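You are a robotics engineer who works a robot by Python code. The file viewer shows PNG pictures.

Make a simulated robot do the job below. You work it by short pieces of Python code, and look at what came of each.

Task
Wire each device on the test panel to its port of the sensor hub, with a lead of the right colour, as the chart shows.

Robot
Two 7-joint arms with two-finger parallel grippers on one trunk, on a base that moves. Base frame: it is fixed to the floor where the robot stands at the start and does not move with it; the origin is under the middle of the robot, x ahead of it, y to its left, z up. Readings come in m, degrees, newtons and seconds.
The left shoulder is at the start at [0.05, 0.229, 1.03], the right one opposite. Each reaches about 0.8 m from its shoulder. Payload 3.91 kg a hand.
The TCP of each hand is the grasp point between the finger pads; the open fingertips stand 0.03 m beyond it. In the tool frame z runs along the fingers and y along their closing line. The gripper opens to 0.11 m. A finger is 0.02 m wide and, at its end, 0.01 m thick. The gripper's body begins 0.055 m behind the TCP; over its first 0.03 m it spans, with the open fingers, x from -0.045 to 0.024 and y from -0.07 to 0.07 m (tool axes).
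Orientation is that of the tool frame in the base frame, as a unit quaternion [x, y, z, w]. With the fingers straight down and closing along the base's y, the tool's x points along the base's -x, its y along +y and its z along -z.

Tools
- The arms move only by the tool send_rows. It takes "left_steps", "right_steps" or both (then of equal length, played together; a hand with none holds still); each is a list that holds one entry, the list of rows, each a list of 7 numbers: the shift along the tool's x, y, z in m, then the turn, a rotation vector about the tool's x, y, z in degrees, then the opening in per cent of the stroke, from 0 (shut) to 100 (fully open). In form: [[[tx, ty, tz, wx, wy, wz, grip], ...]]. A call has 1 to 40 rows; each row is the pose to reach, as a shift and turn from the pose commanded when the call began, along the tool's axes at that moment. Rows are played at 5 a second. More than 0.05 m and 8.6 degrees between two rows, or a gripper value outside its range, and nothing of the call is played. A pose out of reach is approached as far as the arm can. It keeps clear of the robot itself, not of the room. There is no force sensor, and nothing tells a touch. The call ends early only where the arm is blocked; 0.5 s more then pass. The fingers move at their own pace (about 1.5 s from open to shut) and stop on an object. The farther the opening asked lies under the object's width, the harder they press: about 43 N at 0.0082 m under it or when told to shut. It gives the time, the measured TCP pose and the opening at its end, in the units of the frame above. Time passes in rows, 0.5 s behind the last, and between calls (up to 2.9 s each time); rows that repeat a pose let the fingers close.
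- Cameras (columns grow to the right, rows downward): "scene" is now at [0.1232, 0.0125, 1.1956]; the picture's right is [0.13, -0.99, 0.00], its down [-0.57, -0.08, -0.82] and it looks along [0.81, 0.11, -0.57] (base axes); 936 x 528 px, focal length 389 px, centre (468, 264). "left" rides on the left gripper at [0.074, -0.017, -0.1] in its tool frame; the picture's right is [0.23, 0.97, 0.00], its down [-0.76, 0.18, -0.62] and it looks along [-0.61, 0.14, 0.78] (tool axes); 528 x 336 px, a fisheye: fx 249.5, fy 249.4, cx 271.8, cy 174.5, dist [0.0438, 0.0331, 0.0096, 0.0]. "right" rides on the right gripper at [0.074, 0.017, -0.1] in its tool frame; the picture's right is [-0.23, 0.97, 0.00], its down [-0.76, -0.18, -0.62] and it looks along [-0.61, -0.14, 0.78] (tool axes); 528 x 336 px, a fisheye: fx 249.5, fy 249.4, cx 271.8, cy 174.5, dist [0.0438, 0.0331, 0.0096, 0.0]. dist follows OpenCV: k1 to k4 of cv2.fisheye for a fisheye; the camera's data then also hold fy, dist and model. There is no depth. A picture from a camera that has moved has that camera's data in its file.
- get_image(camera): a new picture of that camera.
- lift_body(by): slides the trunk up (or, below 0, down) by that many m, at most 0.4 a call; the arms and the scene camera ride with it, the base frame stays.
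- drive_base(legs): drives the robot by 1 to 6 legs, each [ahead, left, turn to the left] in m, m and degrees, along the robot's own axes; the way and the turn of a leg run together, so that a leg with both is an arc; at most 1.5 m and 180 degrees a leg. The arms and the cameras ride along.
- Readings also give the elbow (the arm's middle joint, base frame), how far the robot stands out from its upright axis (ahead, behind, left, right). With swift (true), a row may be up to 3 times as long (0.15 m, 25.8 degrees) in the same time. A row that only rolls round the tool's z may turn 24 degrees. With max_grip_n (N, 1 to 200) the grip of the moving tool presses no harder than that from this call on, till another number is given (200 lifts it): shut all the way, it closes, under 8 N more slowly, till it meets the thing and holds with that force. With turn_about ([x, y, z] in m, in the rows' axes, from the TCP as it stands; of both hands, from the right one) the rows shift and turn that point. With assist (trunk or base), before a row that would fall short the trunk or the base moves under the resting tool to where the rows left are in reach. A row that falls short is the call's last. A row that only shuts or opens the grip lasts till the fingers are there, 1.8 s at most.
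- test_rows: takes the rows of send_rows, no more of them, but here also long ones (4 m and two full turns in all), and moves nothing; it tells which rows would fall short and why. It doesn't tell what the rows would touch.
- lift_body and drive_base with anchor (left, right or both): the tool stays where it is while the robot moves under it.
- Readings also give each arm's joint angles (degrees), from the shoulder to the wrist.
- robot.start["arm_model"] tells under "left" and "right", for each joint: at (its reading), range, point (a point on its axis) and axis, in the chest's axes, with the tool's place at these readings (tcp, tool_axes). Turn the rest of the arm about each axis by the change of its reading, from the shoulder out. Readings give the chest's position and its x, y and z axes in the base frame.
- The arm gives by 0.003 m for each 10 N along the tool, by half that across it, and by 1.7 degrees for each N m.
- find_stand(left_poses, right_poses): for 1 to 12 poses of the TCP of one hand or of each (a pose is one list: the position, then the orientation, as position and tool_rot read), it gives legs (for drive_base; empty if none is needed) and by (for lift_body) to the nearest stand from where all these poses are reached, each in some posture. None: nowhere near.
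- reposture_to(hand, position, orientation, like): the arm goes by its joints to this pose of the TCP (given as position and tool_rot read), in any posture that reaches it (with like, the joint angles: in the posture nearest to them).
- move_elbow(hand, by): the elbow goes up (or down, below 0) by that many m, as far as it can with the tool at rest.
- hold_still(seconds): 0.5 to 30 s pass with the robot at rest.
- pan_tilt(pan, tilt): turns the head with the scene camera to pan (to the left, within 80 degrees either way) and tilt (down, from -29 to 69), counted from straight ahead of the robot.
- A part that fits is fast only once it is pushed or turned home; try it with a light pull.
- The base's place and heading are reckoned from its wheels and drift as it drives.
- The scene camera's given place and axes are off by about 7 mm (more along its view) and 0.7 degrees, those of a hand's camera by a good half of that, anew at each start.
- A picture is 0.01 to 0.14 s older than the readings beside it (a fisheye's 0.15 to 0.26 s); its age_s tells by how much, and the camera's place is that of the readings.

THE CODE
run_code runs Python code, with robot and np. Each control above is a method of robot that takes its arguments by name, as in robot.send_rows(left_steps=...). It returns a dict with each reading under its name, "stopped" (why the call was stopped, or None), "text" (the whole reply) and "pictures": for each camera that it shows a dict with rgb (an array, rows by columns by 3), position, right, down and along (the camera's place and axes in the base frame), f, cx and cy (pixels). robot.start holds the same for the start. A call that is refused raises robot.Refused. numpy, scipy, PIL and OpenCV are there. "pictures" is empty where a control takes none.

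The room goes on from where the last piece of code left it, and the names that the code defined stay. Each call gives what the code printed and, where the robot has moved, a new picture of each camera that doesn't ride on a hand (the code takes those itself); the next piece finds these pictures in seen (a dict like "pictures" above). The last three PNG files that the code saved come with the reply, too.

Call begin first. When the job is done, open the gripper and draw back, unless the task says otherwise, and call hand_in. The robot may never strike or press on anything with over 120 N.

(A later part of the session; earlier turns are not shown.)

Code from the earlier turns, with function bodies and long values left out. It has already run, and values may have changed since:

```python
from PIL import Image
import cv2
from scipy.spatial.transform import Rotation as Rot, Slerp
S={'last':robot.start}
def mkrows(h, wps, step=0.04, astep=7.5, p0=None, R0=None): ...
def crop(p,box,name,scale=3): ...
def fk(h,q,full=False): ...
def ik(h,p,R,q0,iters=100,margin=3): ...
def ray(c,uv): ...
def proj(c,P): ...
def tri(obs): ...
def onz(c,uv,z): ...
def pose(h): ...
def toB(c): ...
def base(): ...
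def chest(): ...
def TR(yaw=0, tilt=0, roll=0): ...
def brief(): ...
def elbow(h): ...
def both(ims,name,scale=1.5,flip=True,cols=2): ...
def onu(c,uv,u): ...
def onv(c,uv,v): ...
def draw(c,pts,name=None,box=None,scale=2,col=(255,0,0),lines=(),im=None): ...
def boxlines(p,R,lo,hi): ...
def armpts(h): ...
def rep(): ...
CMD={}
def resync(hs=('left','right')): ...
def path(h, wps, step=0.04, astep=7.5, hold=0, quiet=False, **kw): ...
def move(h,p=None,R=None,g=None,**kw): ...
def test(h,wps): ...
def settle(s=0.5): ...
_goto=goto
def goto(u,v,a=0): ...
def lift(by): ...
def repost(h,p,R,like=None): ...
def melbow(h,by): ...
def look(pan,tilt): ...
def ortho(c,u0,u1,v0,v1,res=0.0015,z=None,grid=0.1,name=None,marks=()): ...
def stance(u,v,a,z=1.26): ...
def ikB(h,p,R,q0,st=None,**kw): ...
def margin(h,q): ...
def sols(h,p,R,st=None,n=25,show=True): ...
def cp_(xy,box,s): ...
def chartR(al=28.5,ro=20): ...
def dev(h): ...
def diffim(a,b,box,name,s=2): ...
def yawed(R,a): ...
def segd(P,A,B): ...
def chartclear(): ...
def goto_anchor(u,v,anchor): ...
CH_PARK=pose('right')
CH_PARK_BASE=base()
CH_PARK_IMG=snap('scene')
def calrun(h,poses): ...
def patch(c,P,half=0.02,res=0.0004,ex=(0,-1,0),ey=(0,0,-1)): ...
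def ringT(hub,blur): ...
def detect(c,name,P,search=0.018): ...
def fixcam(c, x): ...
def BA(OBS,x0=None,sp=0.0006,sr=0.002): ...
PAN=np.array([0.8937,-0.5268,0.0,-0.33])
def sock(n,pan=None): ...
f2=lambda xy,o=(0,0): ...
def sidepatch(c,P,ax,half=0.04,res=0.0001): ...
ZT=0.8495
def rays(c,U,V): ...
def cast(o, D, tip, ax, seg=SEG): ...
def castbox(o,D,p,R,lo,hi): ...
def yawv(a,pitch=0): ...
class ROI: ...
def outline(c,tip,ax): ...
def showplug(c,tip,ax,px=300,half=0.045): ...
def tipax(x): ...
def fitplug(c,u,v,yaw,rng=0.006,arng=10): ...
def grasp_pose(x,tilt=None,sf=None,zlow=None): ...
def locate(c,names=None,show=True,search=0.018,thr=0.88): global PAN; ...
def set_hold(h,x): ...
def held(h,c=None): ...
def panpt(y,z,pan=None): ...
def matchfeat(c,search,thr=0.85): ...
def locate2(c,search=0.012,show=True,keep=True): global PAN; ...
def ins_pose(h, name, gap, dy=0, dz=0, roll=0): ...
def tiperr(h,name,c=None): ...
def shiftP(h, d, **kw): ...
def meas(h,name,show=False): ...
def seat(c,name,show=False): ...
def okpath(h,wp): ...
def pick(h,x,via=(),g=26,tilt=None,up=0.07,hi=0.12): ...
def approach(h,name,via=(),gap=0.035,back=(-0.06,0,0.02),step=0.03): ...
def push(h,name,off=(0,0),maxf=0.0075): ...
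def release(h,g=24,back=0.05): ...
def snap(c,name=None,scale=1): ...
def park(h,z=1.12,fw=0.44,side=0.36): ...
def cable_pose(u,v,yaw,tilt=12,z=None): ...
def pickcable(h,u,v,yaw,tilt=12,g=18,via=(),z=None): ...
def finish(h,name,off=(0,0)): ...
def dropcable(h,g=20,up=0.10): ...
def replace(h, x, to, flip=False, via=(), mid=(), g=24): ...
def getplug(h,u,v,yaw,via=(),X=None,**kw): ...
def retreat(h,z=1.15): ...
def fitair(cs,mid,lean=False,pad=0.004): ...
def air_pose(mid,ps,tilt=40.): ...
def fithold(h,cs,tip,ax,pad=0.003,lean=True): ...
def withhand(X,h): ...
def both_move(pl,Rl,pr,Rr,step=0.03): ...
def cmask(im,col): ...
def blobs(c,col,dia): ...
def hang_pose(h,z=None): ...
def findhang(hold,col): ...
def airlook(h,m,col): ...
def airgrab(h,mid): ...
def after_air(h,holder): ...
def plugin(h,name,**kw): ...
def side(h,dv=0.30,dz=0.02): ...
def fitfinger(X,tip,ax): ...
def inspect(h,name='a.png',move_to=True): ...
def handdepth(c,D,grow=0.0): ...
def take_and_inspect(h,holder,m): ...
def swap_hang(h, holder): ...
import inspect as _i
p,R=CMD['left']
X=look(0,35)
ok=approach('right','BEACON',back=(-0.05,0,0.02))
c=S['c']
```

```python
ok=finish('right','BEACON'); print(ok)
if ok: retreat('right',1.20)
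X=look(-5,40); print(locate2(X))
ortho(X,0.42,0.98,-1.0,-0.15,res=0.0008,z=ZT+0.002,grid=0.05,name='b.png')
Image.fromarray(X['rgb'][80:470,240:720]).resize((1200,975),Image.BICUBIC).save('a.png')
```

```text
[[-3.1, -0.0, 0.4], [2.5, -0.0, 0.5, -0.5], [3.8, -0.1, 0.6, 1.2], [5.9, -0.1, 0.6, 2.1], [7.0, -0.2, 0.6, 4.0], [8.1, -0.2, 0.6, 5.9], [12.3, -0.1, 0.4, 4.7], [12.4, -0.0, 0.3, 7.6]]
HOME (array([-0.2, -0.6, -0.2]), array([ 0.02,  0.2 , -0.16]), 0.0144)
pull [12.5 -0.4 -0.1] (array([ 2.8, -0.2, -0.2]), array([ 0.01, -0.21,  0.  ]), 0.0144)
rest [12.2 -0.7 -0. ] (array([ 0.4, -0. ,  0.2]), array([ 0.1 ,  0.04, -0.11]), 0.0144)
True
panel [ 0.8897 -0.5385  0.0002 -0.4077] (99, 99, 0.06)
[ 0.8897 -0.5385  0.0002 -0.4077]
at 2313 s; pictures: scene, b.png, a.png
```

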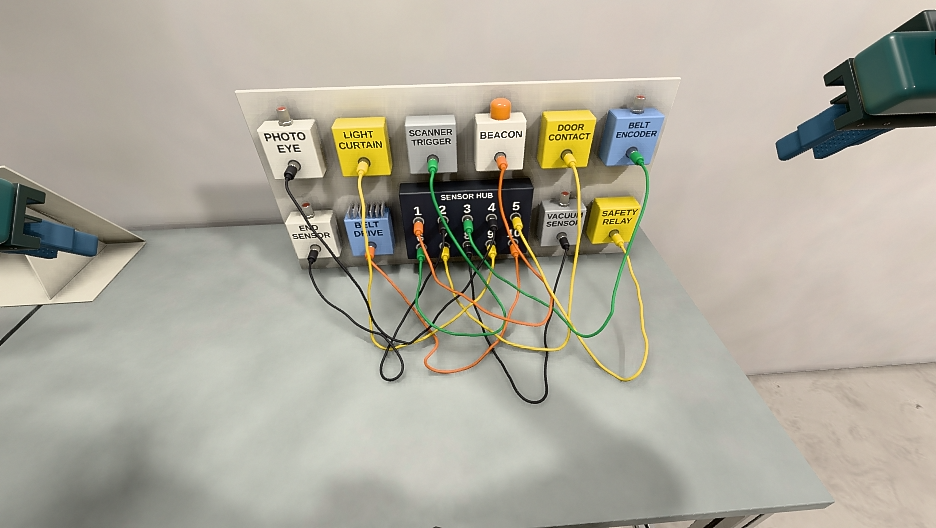

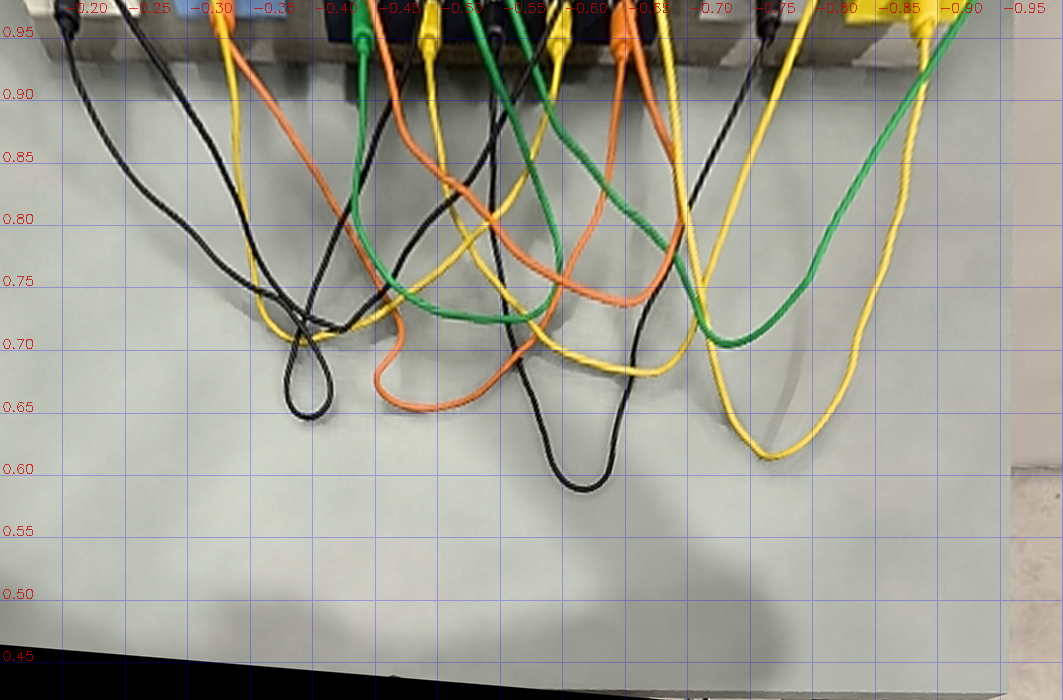

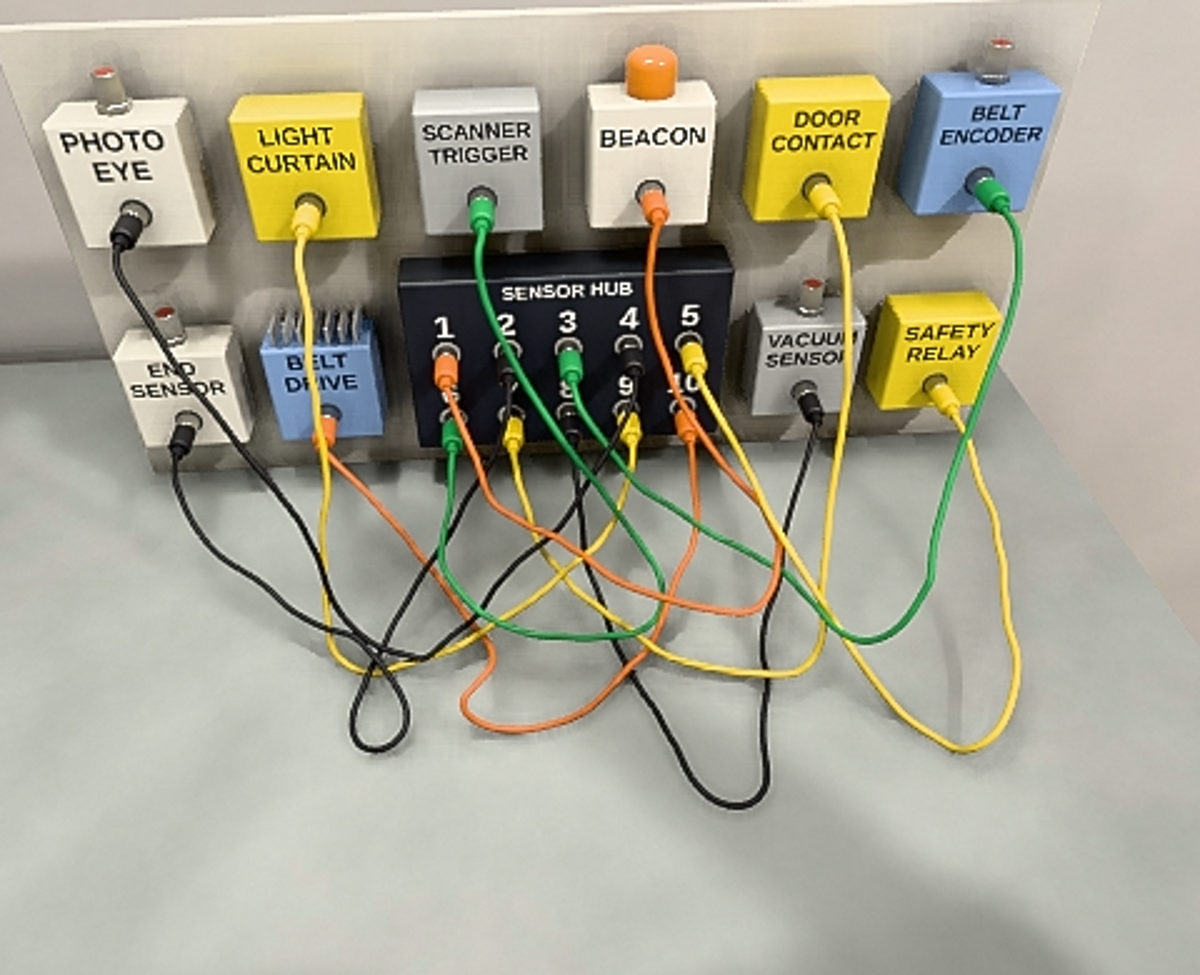

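```python
NAMES=['PHOTO','LIGHT','SCAN','BEACON','DOOR','ENC','END','DRIVE','VAC','RELAY']+[str(i) for i in range(1,11)]
def seats(c,names):
    out={}
    for n in names:
        try: out[n]=round(seat(c,n)[0]*1000,1)
        except Exception as e: out[n]=None
    return out
print(seats(X,NAMES))
# side view with right hand camera
def cam_pose(h,cp,target):
    # tool pose so that hand camera is at cp and looks at target with picture upright-ish
    y=0.017 if h=='right' else -0.017; s=-1 if h=='right' else 1
    al=np.array([-0.61,s*0.14,0.78]); dn=np.array([-0.76,s*0.18,-0.62])
    d=np.array(target,float)-cp; d/=np.linalg.norm(d); up=np.array([0,0,1.])-d*d[2]; up/=np.linalg.norm(up)
    R,_=Rot.align_vectors([d,up],[al,dn]); return np.array(cp)-R.apply([0.074,y,-0.1]),R
for h,cp,t in [('right',np.array([0.70,-0.72,1.10]),[0.89,-0.54,1.02]),('left',np.array([0.70,-0.36,1.10]),[0.89,-0.54,1.02])]:
    p,R=cam_pose(h,cp,t); print(h,p,R.apply([0,0,1]),okpath(h,[(p,R)]))
```

```text
{'PHOTO': np.float64(10.5), 'LIGHT': np.float64(13.0), 'SCAN': np.float64(12.5), 'BEACON': np.float64(13.0), 'DOOR': np.float64(12.0), 'ENC': np.float64(11.0), 'END': np.float64(10.5), 'DRIVE': np.float64(13.0), 'VAC': np.float64(10.5), 'RELAY': np.float64(13.0), '1': np.float64(12.0), '2': np.float64(10.5), '3': np.float64(2.0), '4': np.float64(10.5), '5': np.float64(11.0), '6': np.float64(11.0), '7': np.float64(10.5), '8': np.float64(13.0), '9': np.float64(10.5), '10': np.float64(10.5)}
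right [ 0.7865 -0.6381  1.0604] [ 0.4126  0.3862 -0.825 ] True
left [ 0.7865 -0.4419  1.0604] [ 0.4126 -0.3862 -0.825 ] True
at 2313 s; pictures: scene
```

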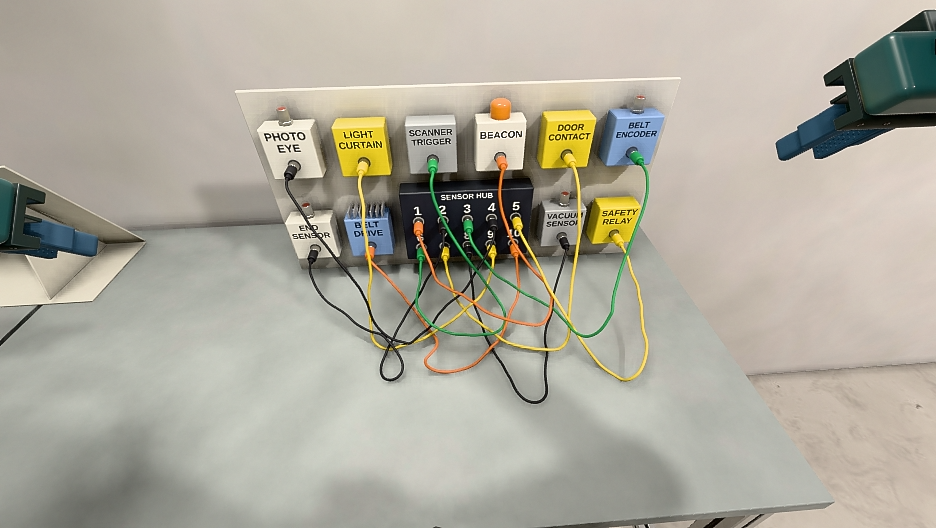

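```python
HUB=[str(i) for i in range(1,11)]
ims=[]; V={}
for h,cp,t in [('right',np.array([0.66,-0.74,1.13]),[0.89,-0.54,1.06]),('left',np.array([0.66,-0.34,1.13]),[0.89,-0.54,1.06])]:
    p,R=cam_pose(h,cp,t); print(h,p,p+R.apply([0,0,0.03]))
    if okpath(h,[(p+[-0.04,0,0.04],R,0),(p,R)]):
        path(h,[(p+[-0.04,0,0.04],R,0),(p,R)],step=0.03,hold=2); settle(); c=snap(h); V[h]=c
        print({k:(None if v is None else float(v)) for k,v in seats(c,HUB).items()})
        ims.append(cv2.resize(c['rgb'][::-1,::-1],None,fx=2.2,fy=2.2,interpolation=cv2.INTER_CUBIC))
        path(h,[(p+[-0.05,0,0.05],R),park(h,1.2)])
Image.fromarray(ims[0]).save('a.png'); Image.fromarray(ims[1]).save('b.png')
```

```text
right [ 0.7518 -0.6602  1.0989] [ 0.766  -0.648   1.0755]
{'1': 11.0, '2': 10.5, '3': 10.5, '4': 10.5, '5': 11.5, '6': 12.5, '7': 2.0, '8': 12.0, '9': 2.0, '10': 10.5}
left [ 0.7518 -0.4198  1.0989] [ 0.766  -0.432   1.0755]
{'1': 10.5, '2': 12.5, '3': 2.0, '4': 9.5, '5': 2.0, '6': 12.0, '7': 2.0, '8': 13.0, '9': 10.5, '10': 12.5}
at 2325 s; pictures: scene, a.png, b.png
```

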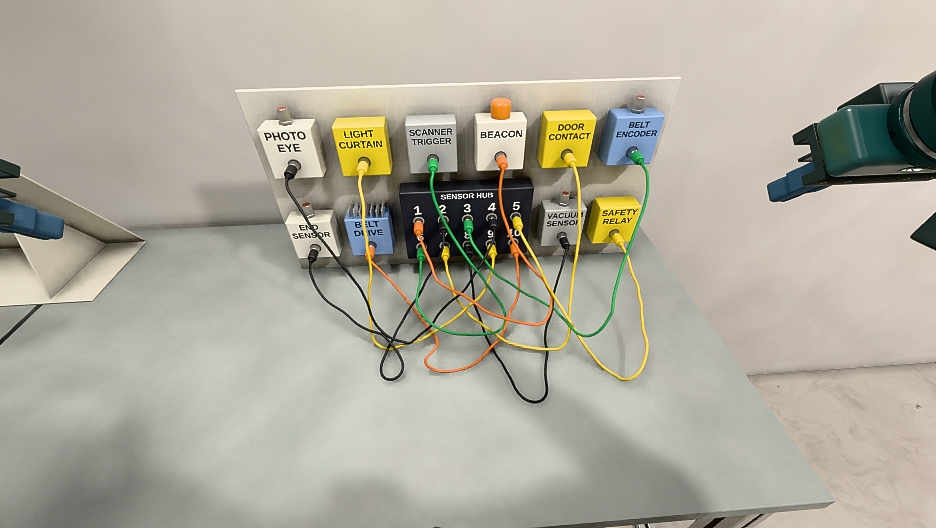

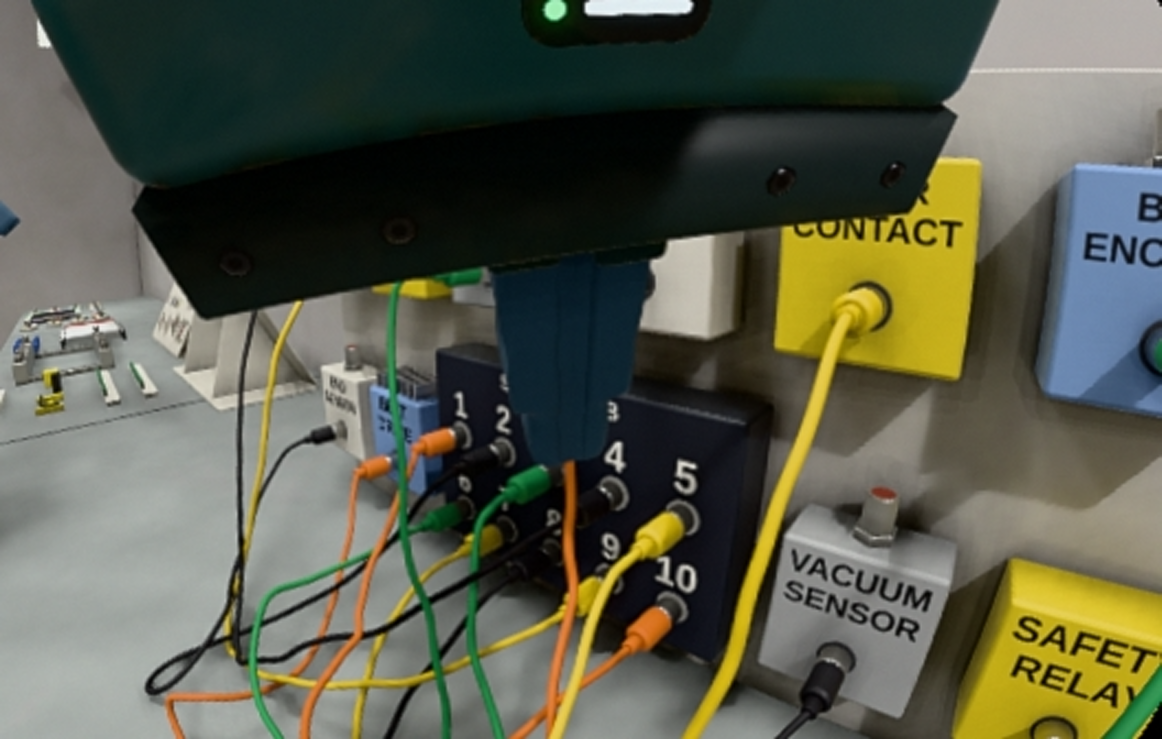

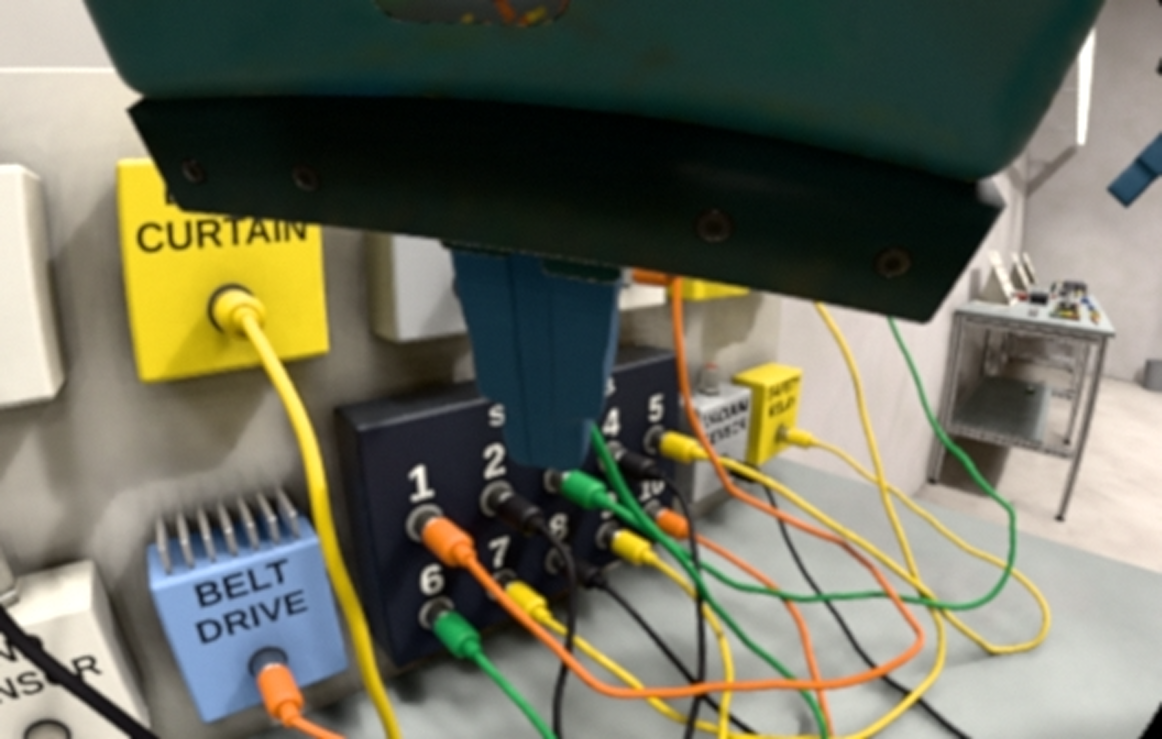

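```python
rows=[]
for h in ('right','left'):
    c=V[h]; pan=locate2(c,0.008,False,keep=False); pan=PAN if pan is None else pan; n=yawv(pan[3])
    for grp in (HUB[:5],HUB[5:]):
        rows.append(np.hstack([np.array(showplug(c,sock(k,pan)+0.011*n,n,220))[::-1,::-1] for k in grp]))
Image.fromarray(np.vstack(rows)).save('a.png')
```

```text
at 2325 s; pictures: a.png
```

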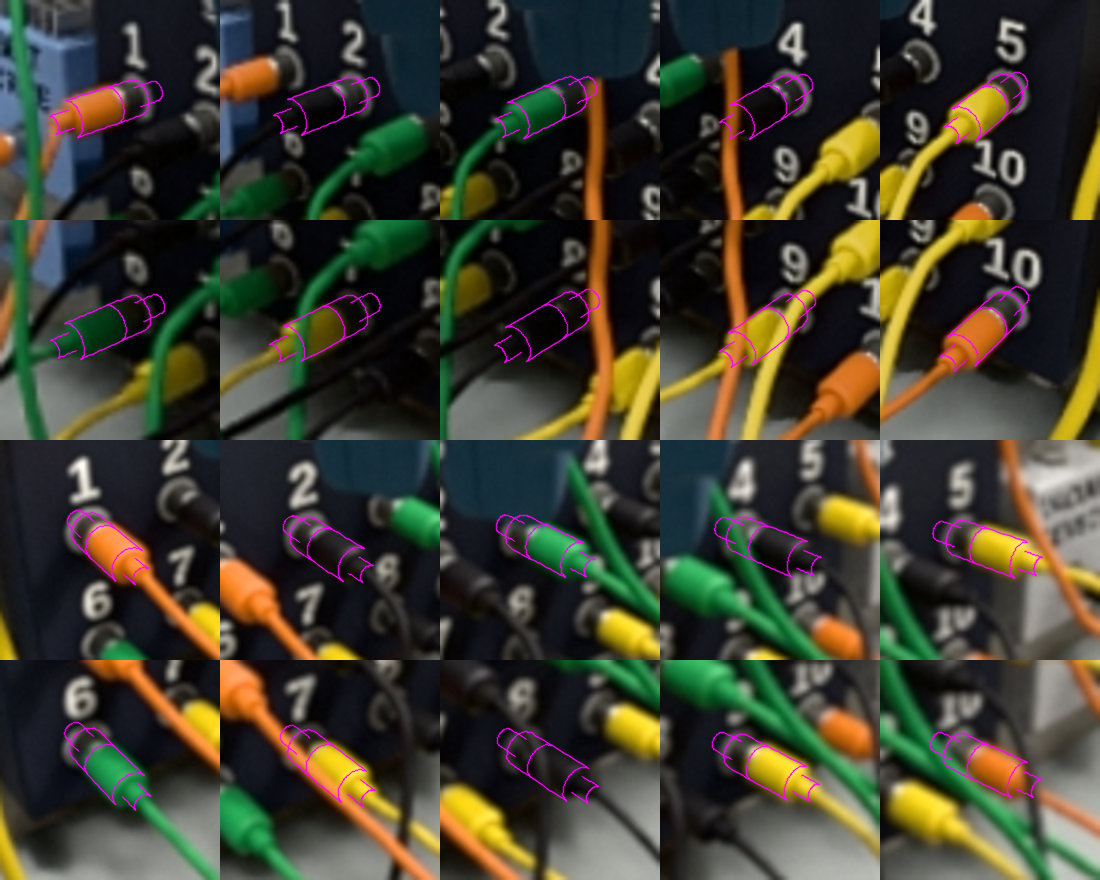

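```python
PAN_REF=PAN.copy()
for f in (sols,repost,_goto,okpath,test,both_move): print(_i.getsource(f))
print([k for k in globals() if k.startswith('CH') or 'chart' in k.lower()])
print(brief() if False else '', S['last']['chest position'])
lift(1.283-S['last']['chest position'][2]); print(S['last']['chest position'],pose('left')[0],pose('right')[0])
goto(0.04,-0.40,0); goto(0.03,0.25,25)
X=look(-20,30)
```

```text
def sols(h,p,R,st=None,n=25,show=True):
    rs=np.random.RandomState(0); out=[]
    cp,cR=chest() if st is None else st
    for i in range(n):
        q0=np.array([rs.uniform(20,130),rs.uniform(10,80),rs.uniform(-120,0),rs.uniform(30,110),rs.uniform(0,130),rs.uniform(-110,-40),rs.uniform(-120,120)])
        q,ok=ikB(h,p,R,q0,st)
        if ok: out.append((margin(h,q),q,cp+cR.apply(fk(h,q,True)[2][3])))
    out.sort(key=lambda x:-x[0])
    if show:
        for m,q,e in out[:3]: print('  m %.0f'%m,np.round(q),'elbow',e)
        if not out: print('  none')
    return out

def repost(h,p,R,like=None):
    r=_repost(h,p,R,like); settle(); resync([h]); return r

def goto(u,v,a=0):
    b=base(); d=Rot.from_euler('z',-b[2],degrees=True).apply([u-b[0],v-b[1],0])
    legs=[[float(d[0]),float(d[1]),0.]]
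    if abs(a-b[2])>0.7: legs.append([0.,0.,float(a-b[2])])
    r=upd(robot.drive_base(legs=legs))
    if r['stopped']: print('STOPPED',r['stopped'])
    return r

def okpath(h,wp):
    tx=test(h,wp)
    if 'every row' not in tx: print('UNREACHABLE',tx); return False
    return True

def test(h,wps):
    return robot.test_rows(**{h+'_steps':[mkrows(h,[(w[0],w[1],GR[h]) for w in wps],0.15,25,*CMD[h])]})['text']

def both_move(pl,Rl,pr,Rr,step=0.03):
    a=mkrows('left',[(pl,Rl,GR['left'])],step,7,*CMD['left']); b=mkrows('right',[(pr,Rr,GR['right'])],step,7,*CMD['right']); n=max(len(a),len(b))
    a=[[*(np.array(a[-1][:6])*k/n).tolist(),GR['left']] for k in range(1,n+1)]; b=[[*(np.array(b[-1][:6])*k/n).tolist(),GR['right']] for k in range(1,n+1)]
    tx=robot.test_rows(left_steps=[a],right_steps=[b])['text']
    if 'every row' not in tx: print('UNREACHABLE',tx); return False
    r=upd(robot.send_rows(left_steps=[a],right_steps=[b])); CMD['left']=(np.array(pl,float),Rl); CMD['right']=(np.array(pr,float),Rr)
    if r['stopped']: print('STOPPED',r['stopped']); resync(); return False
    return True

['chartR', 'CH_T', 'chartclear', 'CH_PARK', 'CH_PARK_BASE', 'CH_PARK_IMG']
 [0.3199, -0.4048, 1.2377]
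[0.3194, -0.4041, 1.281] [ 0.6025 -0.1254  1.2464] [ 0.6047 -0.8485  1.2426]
at 2338 s; pictures: scene
```

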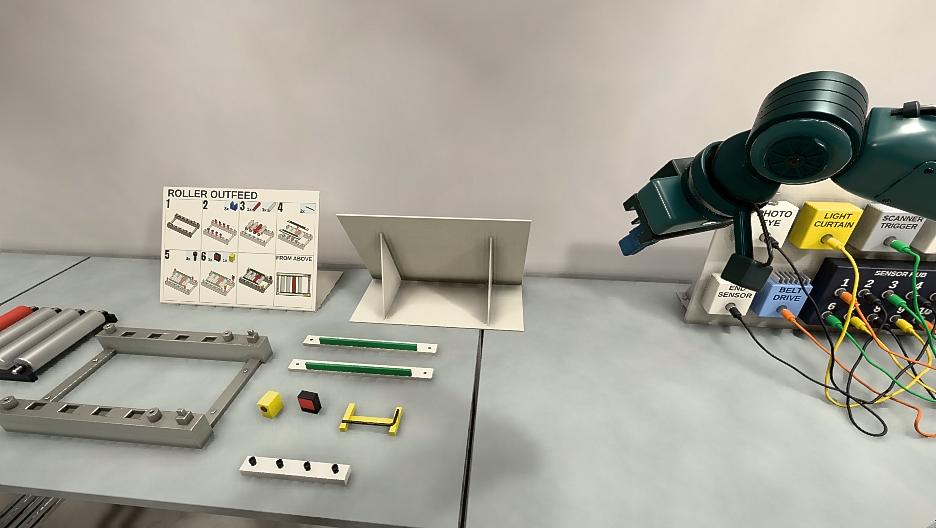

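```python
print(CH_PARK_BASE, type(CH_PARK_IMG))
X0=X
goto(0.04,0.64,25.6); goto(0.135,0.643,25.6)
X=look(-42,30); print(base())
Image.fromarray(CH_PARK_IMG['rgb'] if isinstance(CH_PARK_IMG,dict) else CH_PARK_IMG).save('a.png')
print(S['last']['right joint angles'] if 'right joint angles' in S['last'] else [k for k in S['last']])
```

```text
[ 0.135  0.643 25.6  ] <class 'dict'>
[ 0.1335  0.6432 25.5   ]
['stopped', 'text', 't', 'left_position', 'left_tool_rot', 'left_width', 'left_joint angles', 'left_elbow', 'right_position', 'right_tool_rot', 'right_width', 'right_joint angles', 'right_elbow', 'trunk travel left (down, up)', 'robot x, y, heading', 'stands out', 'chest position', 'chest axes', 'head pan, tilt', 'pictures']
at 2346 s; pictures: scene, a.png
```

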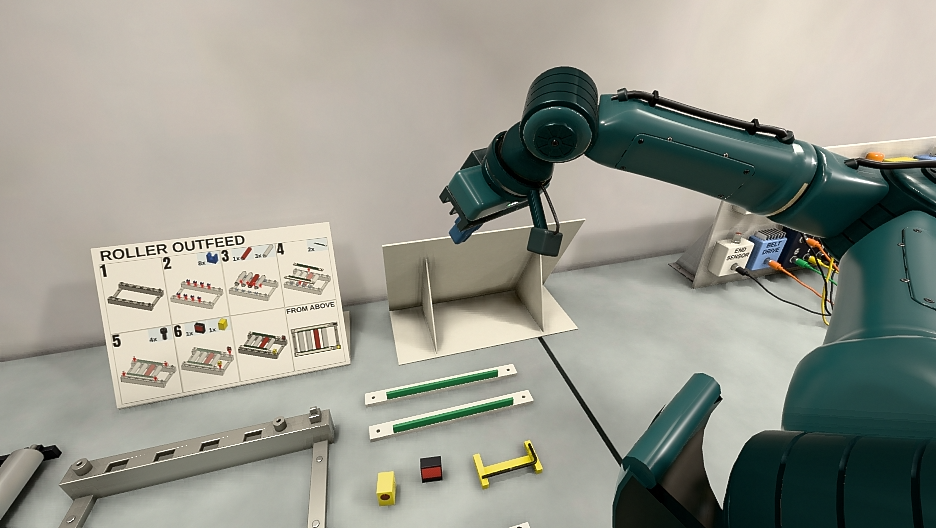

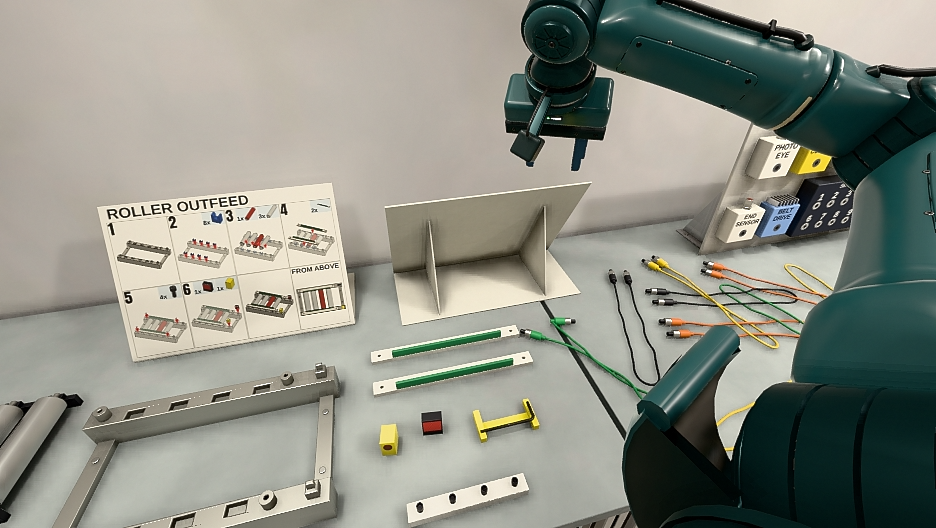

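```python
def zoomat(c,q,r=14,s=8):
    x,y=int(round(q[0])),int(round(q[1])); im=cv2.resize(c['rgb'][y-r:y+r+1,x-r:x+r+1],None,fx=s,fy=s,interpolation=cv2.INTER_CUBIC).copy()
    cv2.circle(im,(int((q[0]-x+r+0.5)*s),int((q[1]-y+r+0.5)*s)),2,(255,0,0),-1); return im
old=[(402,324.5),(581,292),(385,207),(592,182)]; new=[(399,364),(578,329),(383,245),(585,219)]
Image.fromarray(np.vstack([np.hstack([zoomat(CH_PARK_IMG,q) for q in old]),np.hstack([zoomat(X,q) for q in new])])).save('a.png')
for qo,qn,z in zip(old,new,[ZT+0.003,ZT+0.003,1.122,1.122]):
    a=onz(CH_PARK_IMG,np.array(qo,float),z); b_=onz(X,np.array(qn,float),z); print(a,b_,b_-a)
pk,Rk=CH_PARK
print(np.round(S['last']['right_joint angles']))
o=sols('right',pk-0.10*Rk.apply([0,0,1]),Rk,n=40,show=False)
for m_,q,e in o[:12]: print(round(m_),np.round(q),e)
print([ (j['range']) for j in robot.start['arm_model']['right']['joints']] if 'joints' in robot.start['arm_model']['right'] else robot.start['arm_model']['right'].keys())
```

```text
[0.8909 0.6136 0.8525] [0.8724 0.6112 0.8525] [-0.0185 -0.0024  0.    ]
[0.8952 0.1812 0.8525] [0.8675 0.1941 0.8525] [-0.0277  0.0129  0.    ]
[0.9214 0.6153 1.122 ] [0.8985 0.6104 1.122 ] [-0.0229 -0.0049  0.    ]
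[0.9299 0.1871 1.122 ] [0.8952 0.2036 1.122 ] [-0.0347  0.0165  0.    ]
[ 138.   84. -118.  125.   79.  -74.   42.]
28 [ 106.   49. -107.   68.   64.  -87.  140.] [0.5627 0.3517 1.3364]
27 [ 106.   49. -106.   68.   63.  -88.  140.] [0.563  0.3516 1.3345]
27 [ 105.   49. -106.   67.   63.  -88.  140.] [0.5631 0.3516 1.3335]
23 [ 98.  50. -92.  67.  55. -92. 137.] [0.5661 0.3503 1.3089]
22 [ 115.   46. -125.   67.   74.  -80.  143.] [0.5578 0.3609 1.3689]
22 [ 96.  50. -88.  68.  53. -93. 137.] [0.5667 0.3505 1.3026]
21 [ 94.  50. -86.  68.  52. -94. 136.] [0.567  0.3507 1.2984]
20 [ 66.   3.  26.  68. -50. -95.  81.] [0.5476 0.5618 1.1704]
20 [ 92.  50. -81.  67.  49. -95. 135.] [0.5679 0.3519 1.2903]
17 [ 86.  49. -72.  67.  43. -98. 132.] [0.5692 0.3556 1.2727]
16 [ 83.  48. -66.  67.  40. -99. 131.] [0.5698 0.3584 1.2635]
15 [  82.   48.  -65.   67.   39. -100.  130.] [0.57   0.3596 1.26  ]
dict_keys(['at', 'range', 'point', 'axis', 'slides', 'tcp', 'tool_axes'])
at 2346 s; pictures: a.png
```

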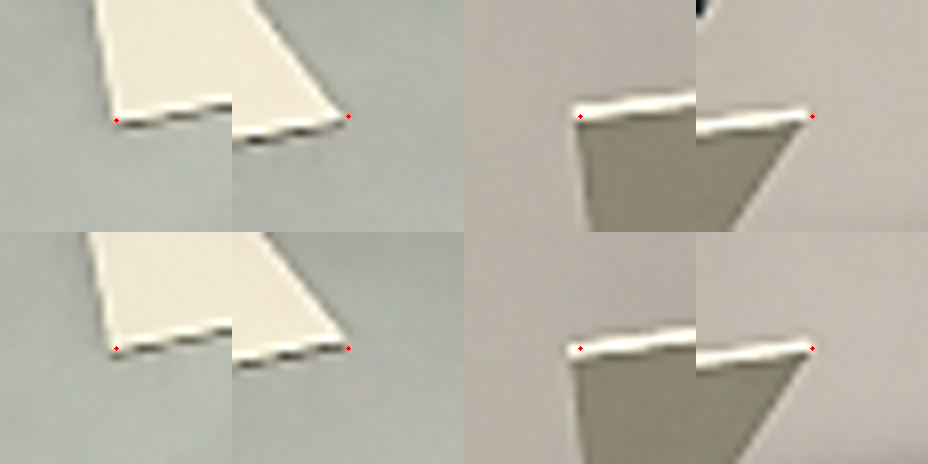

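```python
zt=Rk.apply([0,0,1]); pre=pk-0.10*zt+[-0.008,-0.005,0]
wp=[([0.76,0.46,1.26],TR(-30,30,10),60),(pre+[0,0,0.02],Rk),(pre,Rk)]
print(okpath('right',wp+[(pk,Rk)]))
path('right',wp,step=0.03,hold=2); settle()
print(np.round(S['last']['right_joint angles']),elbow('right'))
c=snap('right'); X=withhand(snap('scene'),'right')
Image.fromarray(c['rgb']).resize((1056,672),Image.BICUBIC).save('a.png')
```

```text
True
[ 115.   49. -121.   71.   71.  -83.  143.] [0.556  0.3482 1.3634]
at 2351 s; pictures: scene, a.png
```

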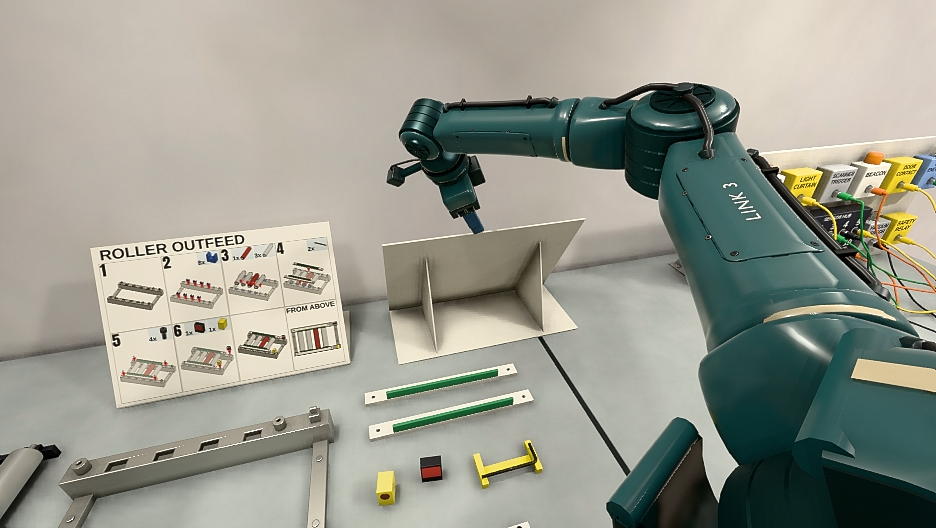

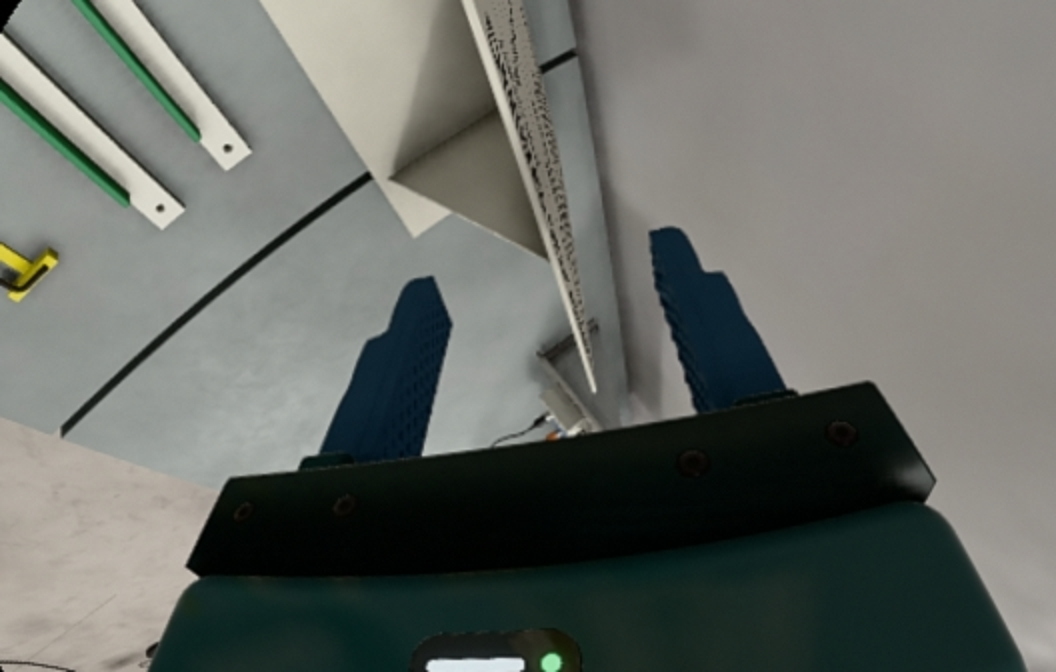

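```python
def rayd(c,q):
    r=ray(c,np.array(q,float)); return np.array(r)
print(rayd(c,(297,195)))
def plane(c,q1,q2):
    a=onz(c,np.array(q1,float),1.0)-c['position']; b=onz(c,np.array(q2,float),1.0)-c['position']; n=np.cross(a,b); n/=np.linalg.norm(n); return n,n@c['position']
n1,d1=plane(c,(233.5,0),(296.5,194))
E=[]
for q in [(383,244.5),(584.5,218.8)]:
    a=onz(X,np.array(q),1.0)-X['position']; t=(d1-n1@X['position'])/(n1@a); E.append(X['position']+t*a)
print(E, np.linalg.norm(E[0]-E[1]), tri([(X,np.array([584.5,218.8])),(c,np.array([297,195.]))]))
mid=(E[0]+E[1])/2; print(mid, Rk.inv().apply(mid-pk), Rk.inv().apply(E[1]-E[0]))
```

```text
[[ 0.8588  0.5694  1.2525]
 [ 0.1352 -0.9293 -0.3436]]
[array([0.9137, 0.6097, 1.1141]), array([0.9138, 0.1923, 1.1118])] 0.4173893939463607 (array([0.9135, 0.1925, 1.1125]), [0.25, 0.32])
[0.9137 0.401  1.1129] [-0.021  -0.0097 -0.0003] [-0.3781 -0.0027  0.1768]
at 2351 s; pictures: none, as the robot has not moved
```

```python
pg=mid+Rk.apply([0.003,0,0.0113]); print(pg)
path('right',[(pg-0.08*zt,Rk,40),(pg-0.03*zt,Rk),(pg,Rk)],step=0.015,hold=2); settle()
print(pose('right')[0]-pg); c0=snap('right')
move('right',g=12,hold=2); move('right',g=0,hold=3); settle(); print(dev('right'))
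c1=snap('right')
Image.fromarray(np.hstack([c0['rgb'],c1['rgb']])).save('a.png')
```

```text
[0.9194 0.399  1.1029]
[ 0.0011 -0.0011 -0.0001]
(array([ 1.2, -1.3, -0.3]), array([-0.08, -0.37, -0.08]), 0.0025)
at 2356 s; pictures: scene, a.png
```

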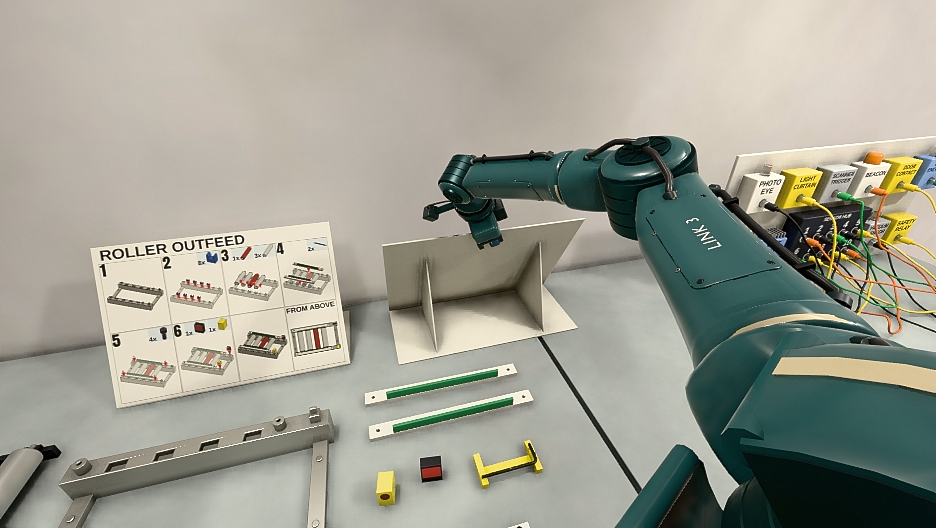

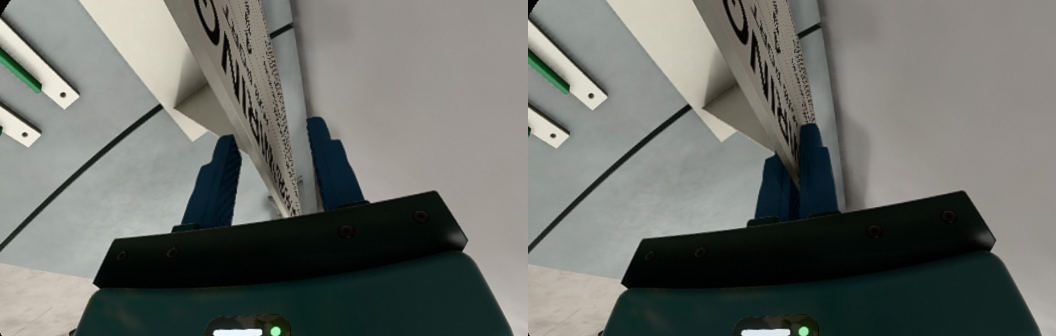

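```python
CH_G=pose('right'); pG,RG=CH_G
top=[E[0]+(E[1]-E[0])*k/8 for k in range(9)]
bas=[[0.8724,0.6112,ZT],[0.8675,0.1941,ZT],[1.0624,0.6090,ZT],[1.0575,0.1919,ZT]]
CH_T=RG.inv().apply(np.array(top+bas)-pG)
path('right',[(pg+[-0.002,0,0.02],Rk),(pg+[-0.01,0,0.082],Rk)],step=0.008,hold=3); settle()
print(dev('right'),chartclear())
X=withhand(snap('scene'),'right'); p,R=pose('right'); P=p+R.apply(CH_T); print(P[-4:])
draw(X,list(P[[0,8,9,10,11,12]]),'a.png',scale=1.0)
```

```text
(array([ 1. , -2.6, -0. ]), array([0.18, 0.11, 0.02]), 0.0025) (np.float64(0.163), np.float64(0.383))
[[0.8596 0.611  0.9332]
 [0.8555 0.1939 0.9313]
 [1.0496 0.6091 0.9316]
 [1.0455 0.192  0.9297]]
at 2360 s; pictures: scene, a.png
```

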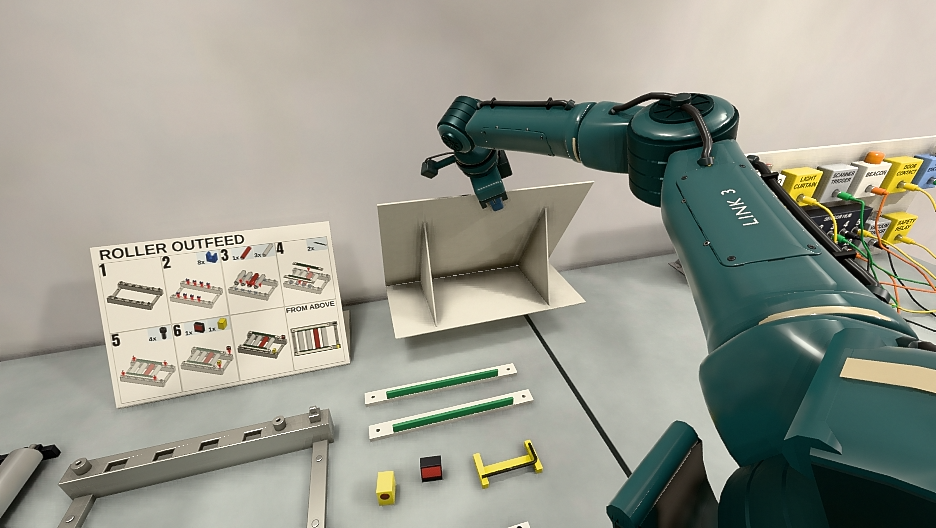

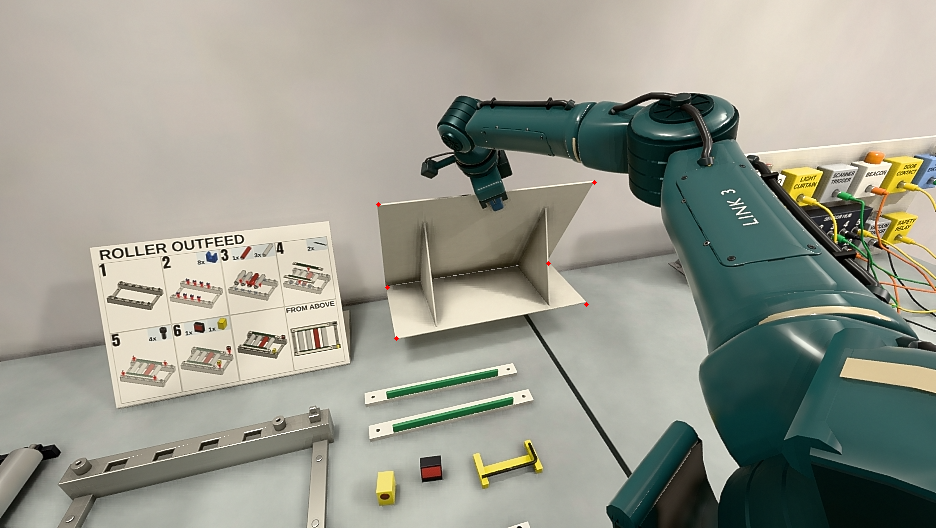

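```python
wp=[([0.78,0.33,1.19],Rk),([0.70,0.19,1.19],Rk)]
print(okpath('right',wp))
path('right',wp,step=0.015,hold=2); settle(); print(chartclear(),np.round(S['last']['right_joint angles']))
goto_anchor(0.03,0.25,'right'); print(base(),pose('right')[0],chartclear(),np.round(S['last']['right_joint angles']),elbow('right'))
X=look(-35,30)
```

```text
True
(np.float64(0.161), np.float64(0.338)) [ 132.  108. -109.  107.   49.  -96.  113.]
[ 0.0313  0.2515 26.3   ] [0.6991 0.1944 1.1887] (np.float64(0.161), np.float64(0.284)) [ 112.   39. -114.   82.   72.  -95.  161.] [0.467  0.0129 1.3715]
at 2375 s; pictures: scene
```

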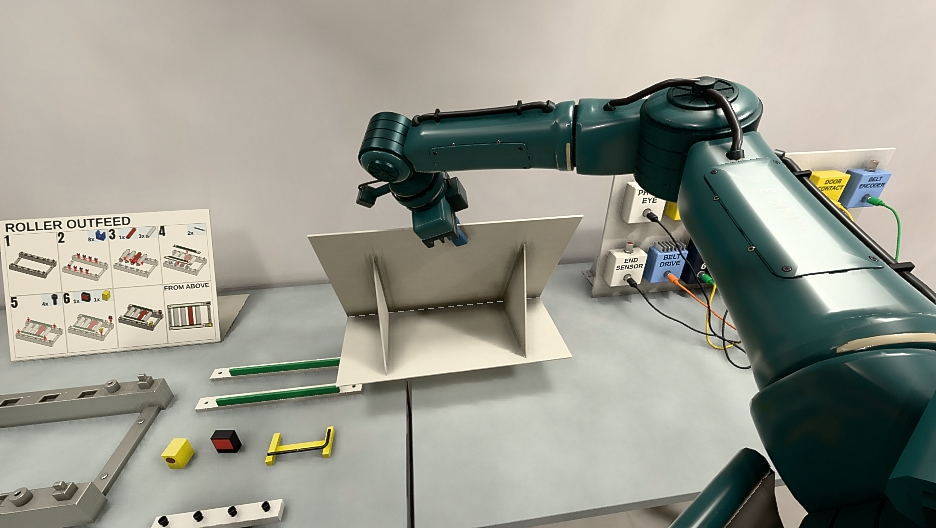

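```python
ims=[]
for k in range(1,10):
    a=20*k; p=np.array([0.70-0.10*k/9,0.19,1.19]); R=yawed(Rk,a)
    if not okpath('right',[(p,R)]): break
    r=path('right',[(p,R)],step=0.02,astep=4,hold=1)
    cl=chartclear(); print(a,cl,np.round(S['last']['right_joint angles']),np.round(elbow('right'),2),S['last']['right_width'])
    if r.get('bad') or min(cl)<0.09: break
settle()
X=withhand(snap('scene'),'right'); p,R=pose('right'); P=p+R.apply(CH_T); print(P[-4:])
draw(X,list(P[[0,8,9,10,11,12]]),'a.png',scale=1.0)
```

```text
20 (np.float64(0.161), np.float64(0.334)) [ 114.   48. -114.   95.   68.  -87.  148.] [ 0.45 -0.03  1.37] 0.0025
40 (np.float64(0.161), np.float64(0.383)) [ 117.   56. -114.  103.   67.  -76.  132.] [ 0.44 -0.08  1.36] 0.0025
60 (np.float64(0.162), np.float64(0.372)) [ 118.   64. -114.  108.   70.  -65.  111.] [ 0.42 -0.11  1.34] 0.0025
80 (np.float64(0.162), np.float64(0.307)) [ 117.   70. -111.  107.   82.  -57.   84.] [ 0.4  -0.14  1.33] 0.0025
100 (np.float64(0.161), np.float64(0.257)) [ 114.   73. -108.  104.   98.  -54.   52.] [ 0.4  -0.15  1.33] 0.0025
120 (np.float64(0.16), np.float64(0.222)) [ 109.   72. -104.   96.  115.  -60.   22.] [ 0.4  -0.14  1.32] 0.0025
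140 (np.float64(0.14), np.float64(0.199)) [ 111.   68. -106.   88.  128.  -70.   -3.] [ 0.41 -0.13  1.32] 0.0025
160 (np.float64(0.127), np.float64(0.188)) [ 107.   63. -102.   80.  134.  -83.  -22.] [ 0.43 -0.1   1.32] 0.0025
180 (np.float64(0.133), np.float64(0.205)) [ 104.   57. -100.   72.  135.  -96.  -39.] [ 0.45 -0.07  1.32] 0.0025
[[ 0.6506 -0.0242  0.9388]
 [ 0.6551  0.3929  0.938 ]
 [ 0.4606 -0.0222  0.937 ]
 [ 0.4651  0.3949  0.9363]]
at 2390 s; pictures: scene, a.png
```

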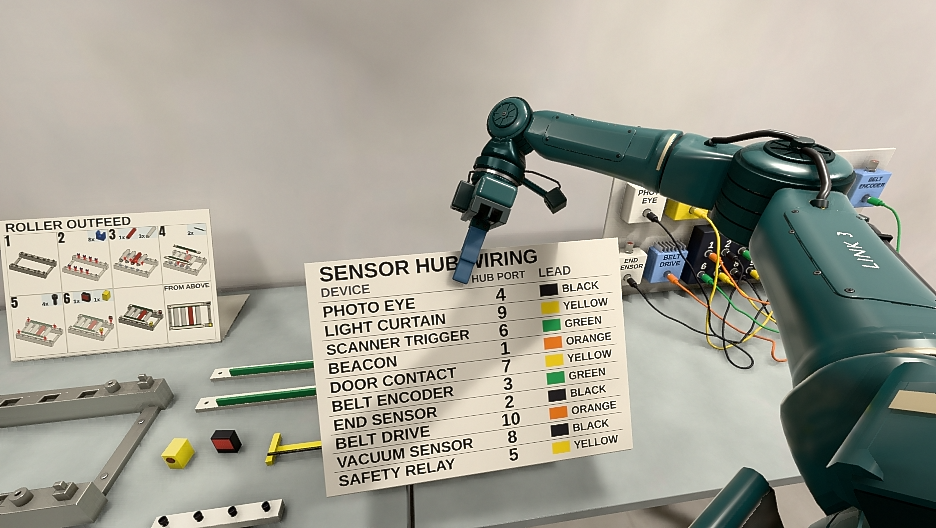

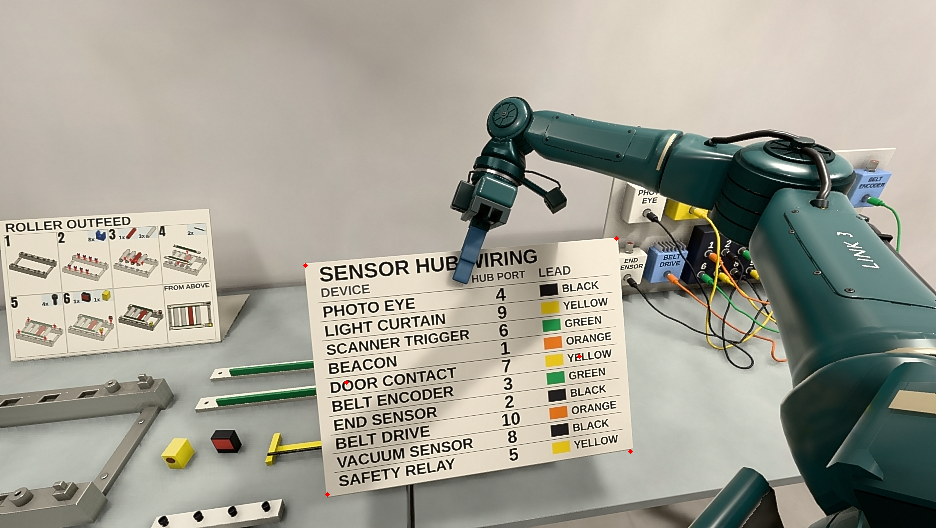

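```python
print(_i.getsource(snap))
import re
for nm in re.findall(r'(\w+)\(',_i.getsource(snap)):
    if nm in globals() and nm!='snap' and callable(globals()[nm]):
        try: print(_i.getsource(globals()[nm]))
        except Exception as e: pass
print(robot.start.keys(), robot.start['pictures'].keys())
Image.fromarray(robot.start['pictures']['scene']['rgb']).save('a.png')
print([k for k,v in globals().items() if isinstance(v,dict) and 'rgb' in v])
```

```text
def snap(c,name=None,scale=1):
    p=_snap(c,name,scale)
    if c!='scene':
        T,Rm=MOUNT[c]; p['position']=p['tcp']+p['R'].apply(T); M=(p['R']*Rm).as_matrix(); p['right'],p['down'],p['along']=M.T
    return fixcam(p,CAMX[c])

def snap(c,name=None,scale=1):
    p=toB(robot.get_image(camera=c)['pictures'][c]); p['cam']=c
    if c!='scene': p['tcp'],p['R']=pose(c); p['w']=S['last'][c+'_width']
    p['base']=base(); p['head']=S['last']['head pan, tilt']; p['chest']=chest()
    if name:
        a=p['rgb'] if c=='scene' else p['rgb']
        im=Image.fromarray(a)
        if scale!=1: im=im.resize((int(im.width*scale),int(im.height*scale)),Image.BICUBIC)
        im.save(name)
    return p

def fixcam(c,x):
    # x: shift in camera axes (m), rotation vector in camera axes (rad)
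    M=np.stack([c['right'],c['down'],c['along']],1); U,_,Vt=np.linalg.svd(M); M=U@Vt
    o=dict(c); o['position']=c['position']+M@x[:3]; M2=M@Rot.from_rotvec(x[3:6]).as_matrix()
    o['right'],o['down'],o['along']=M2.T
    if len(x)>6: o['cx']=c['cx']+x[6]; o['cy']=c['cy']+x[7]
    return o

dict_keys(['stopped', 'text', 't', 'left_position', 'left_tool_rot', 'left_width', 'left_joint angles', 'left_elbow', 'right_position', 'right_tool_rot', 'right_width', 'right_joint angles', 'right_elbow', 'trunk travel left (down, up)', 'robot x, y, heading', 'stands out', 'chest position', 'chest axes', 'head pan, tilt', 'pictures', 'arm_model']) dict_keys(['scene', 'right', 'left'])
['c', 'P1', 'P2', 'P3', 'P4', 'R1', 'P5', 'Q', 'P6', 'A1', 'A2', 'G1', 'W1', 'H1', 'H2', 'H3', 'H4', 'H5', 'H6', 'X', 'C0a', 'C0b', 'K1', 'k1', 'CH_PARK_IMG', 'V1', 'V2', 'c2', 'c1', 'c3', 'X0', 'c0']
at 2390 s; pictures: a.png
```

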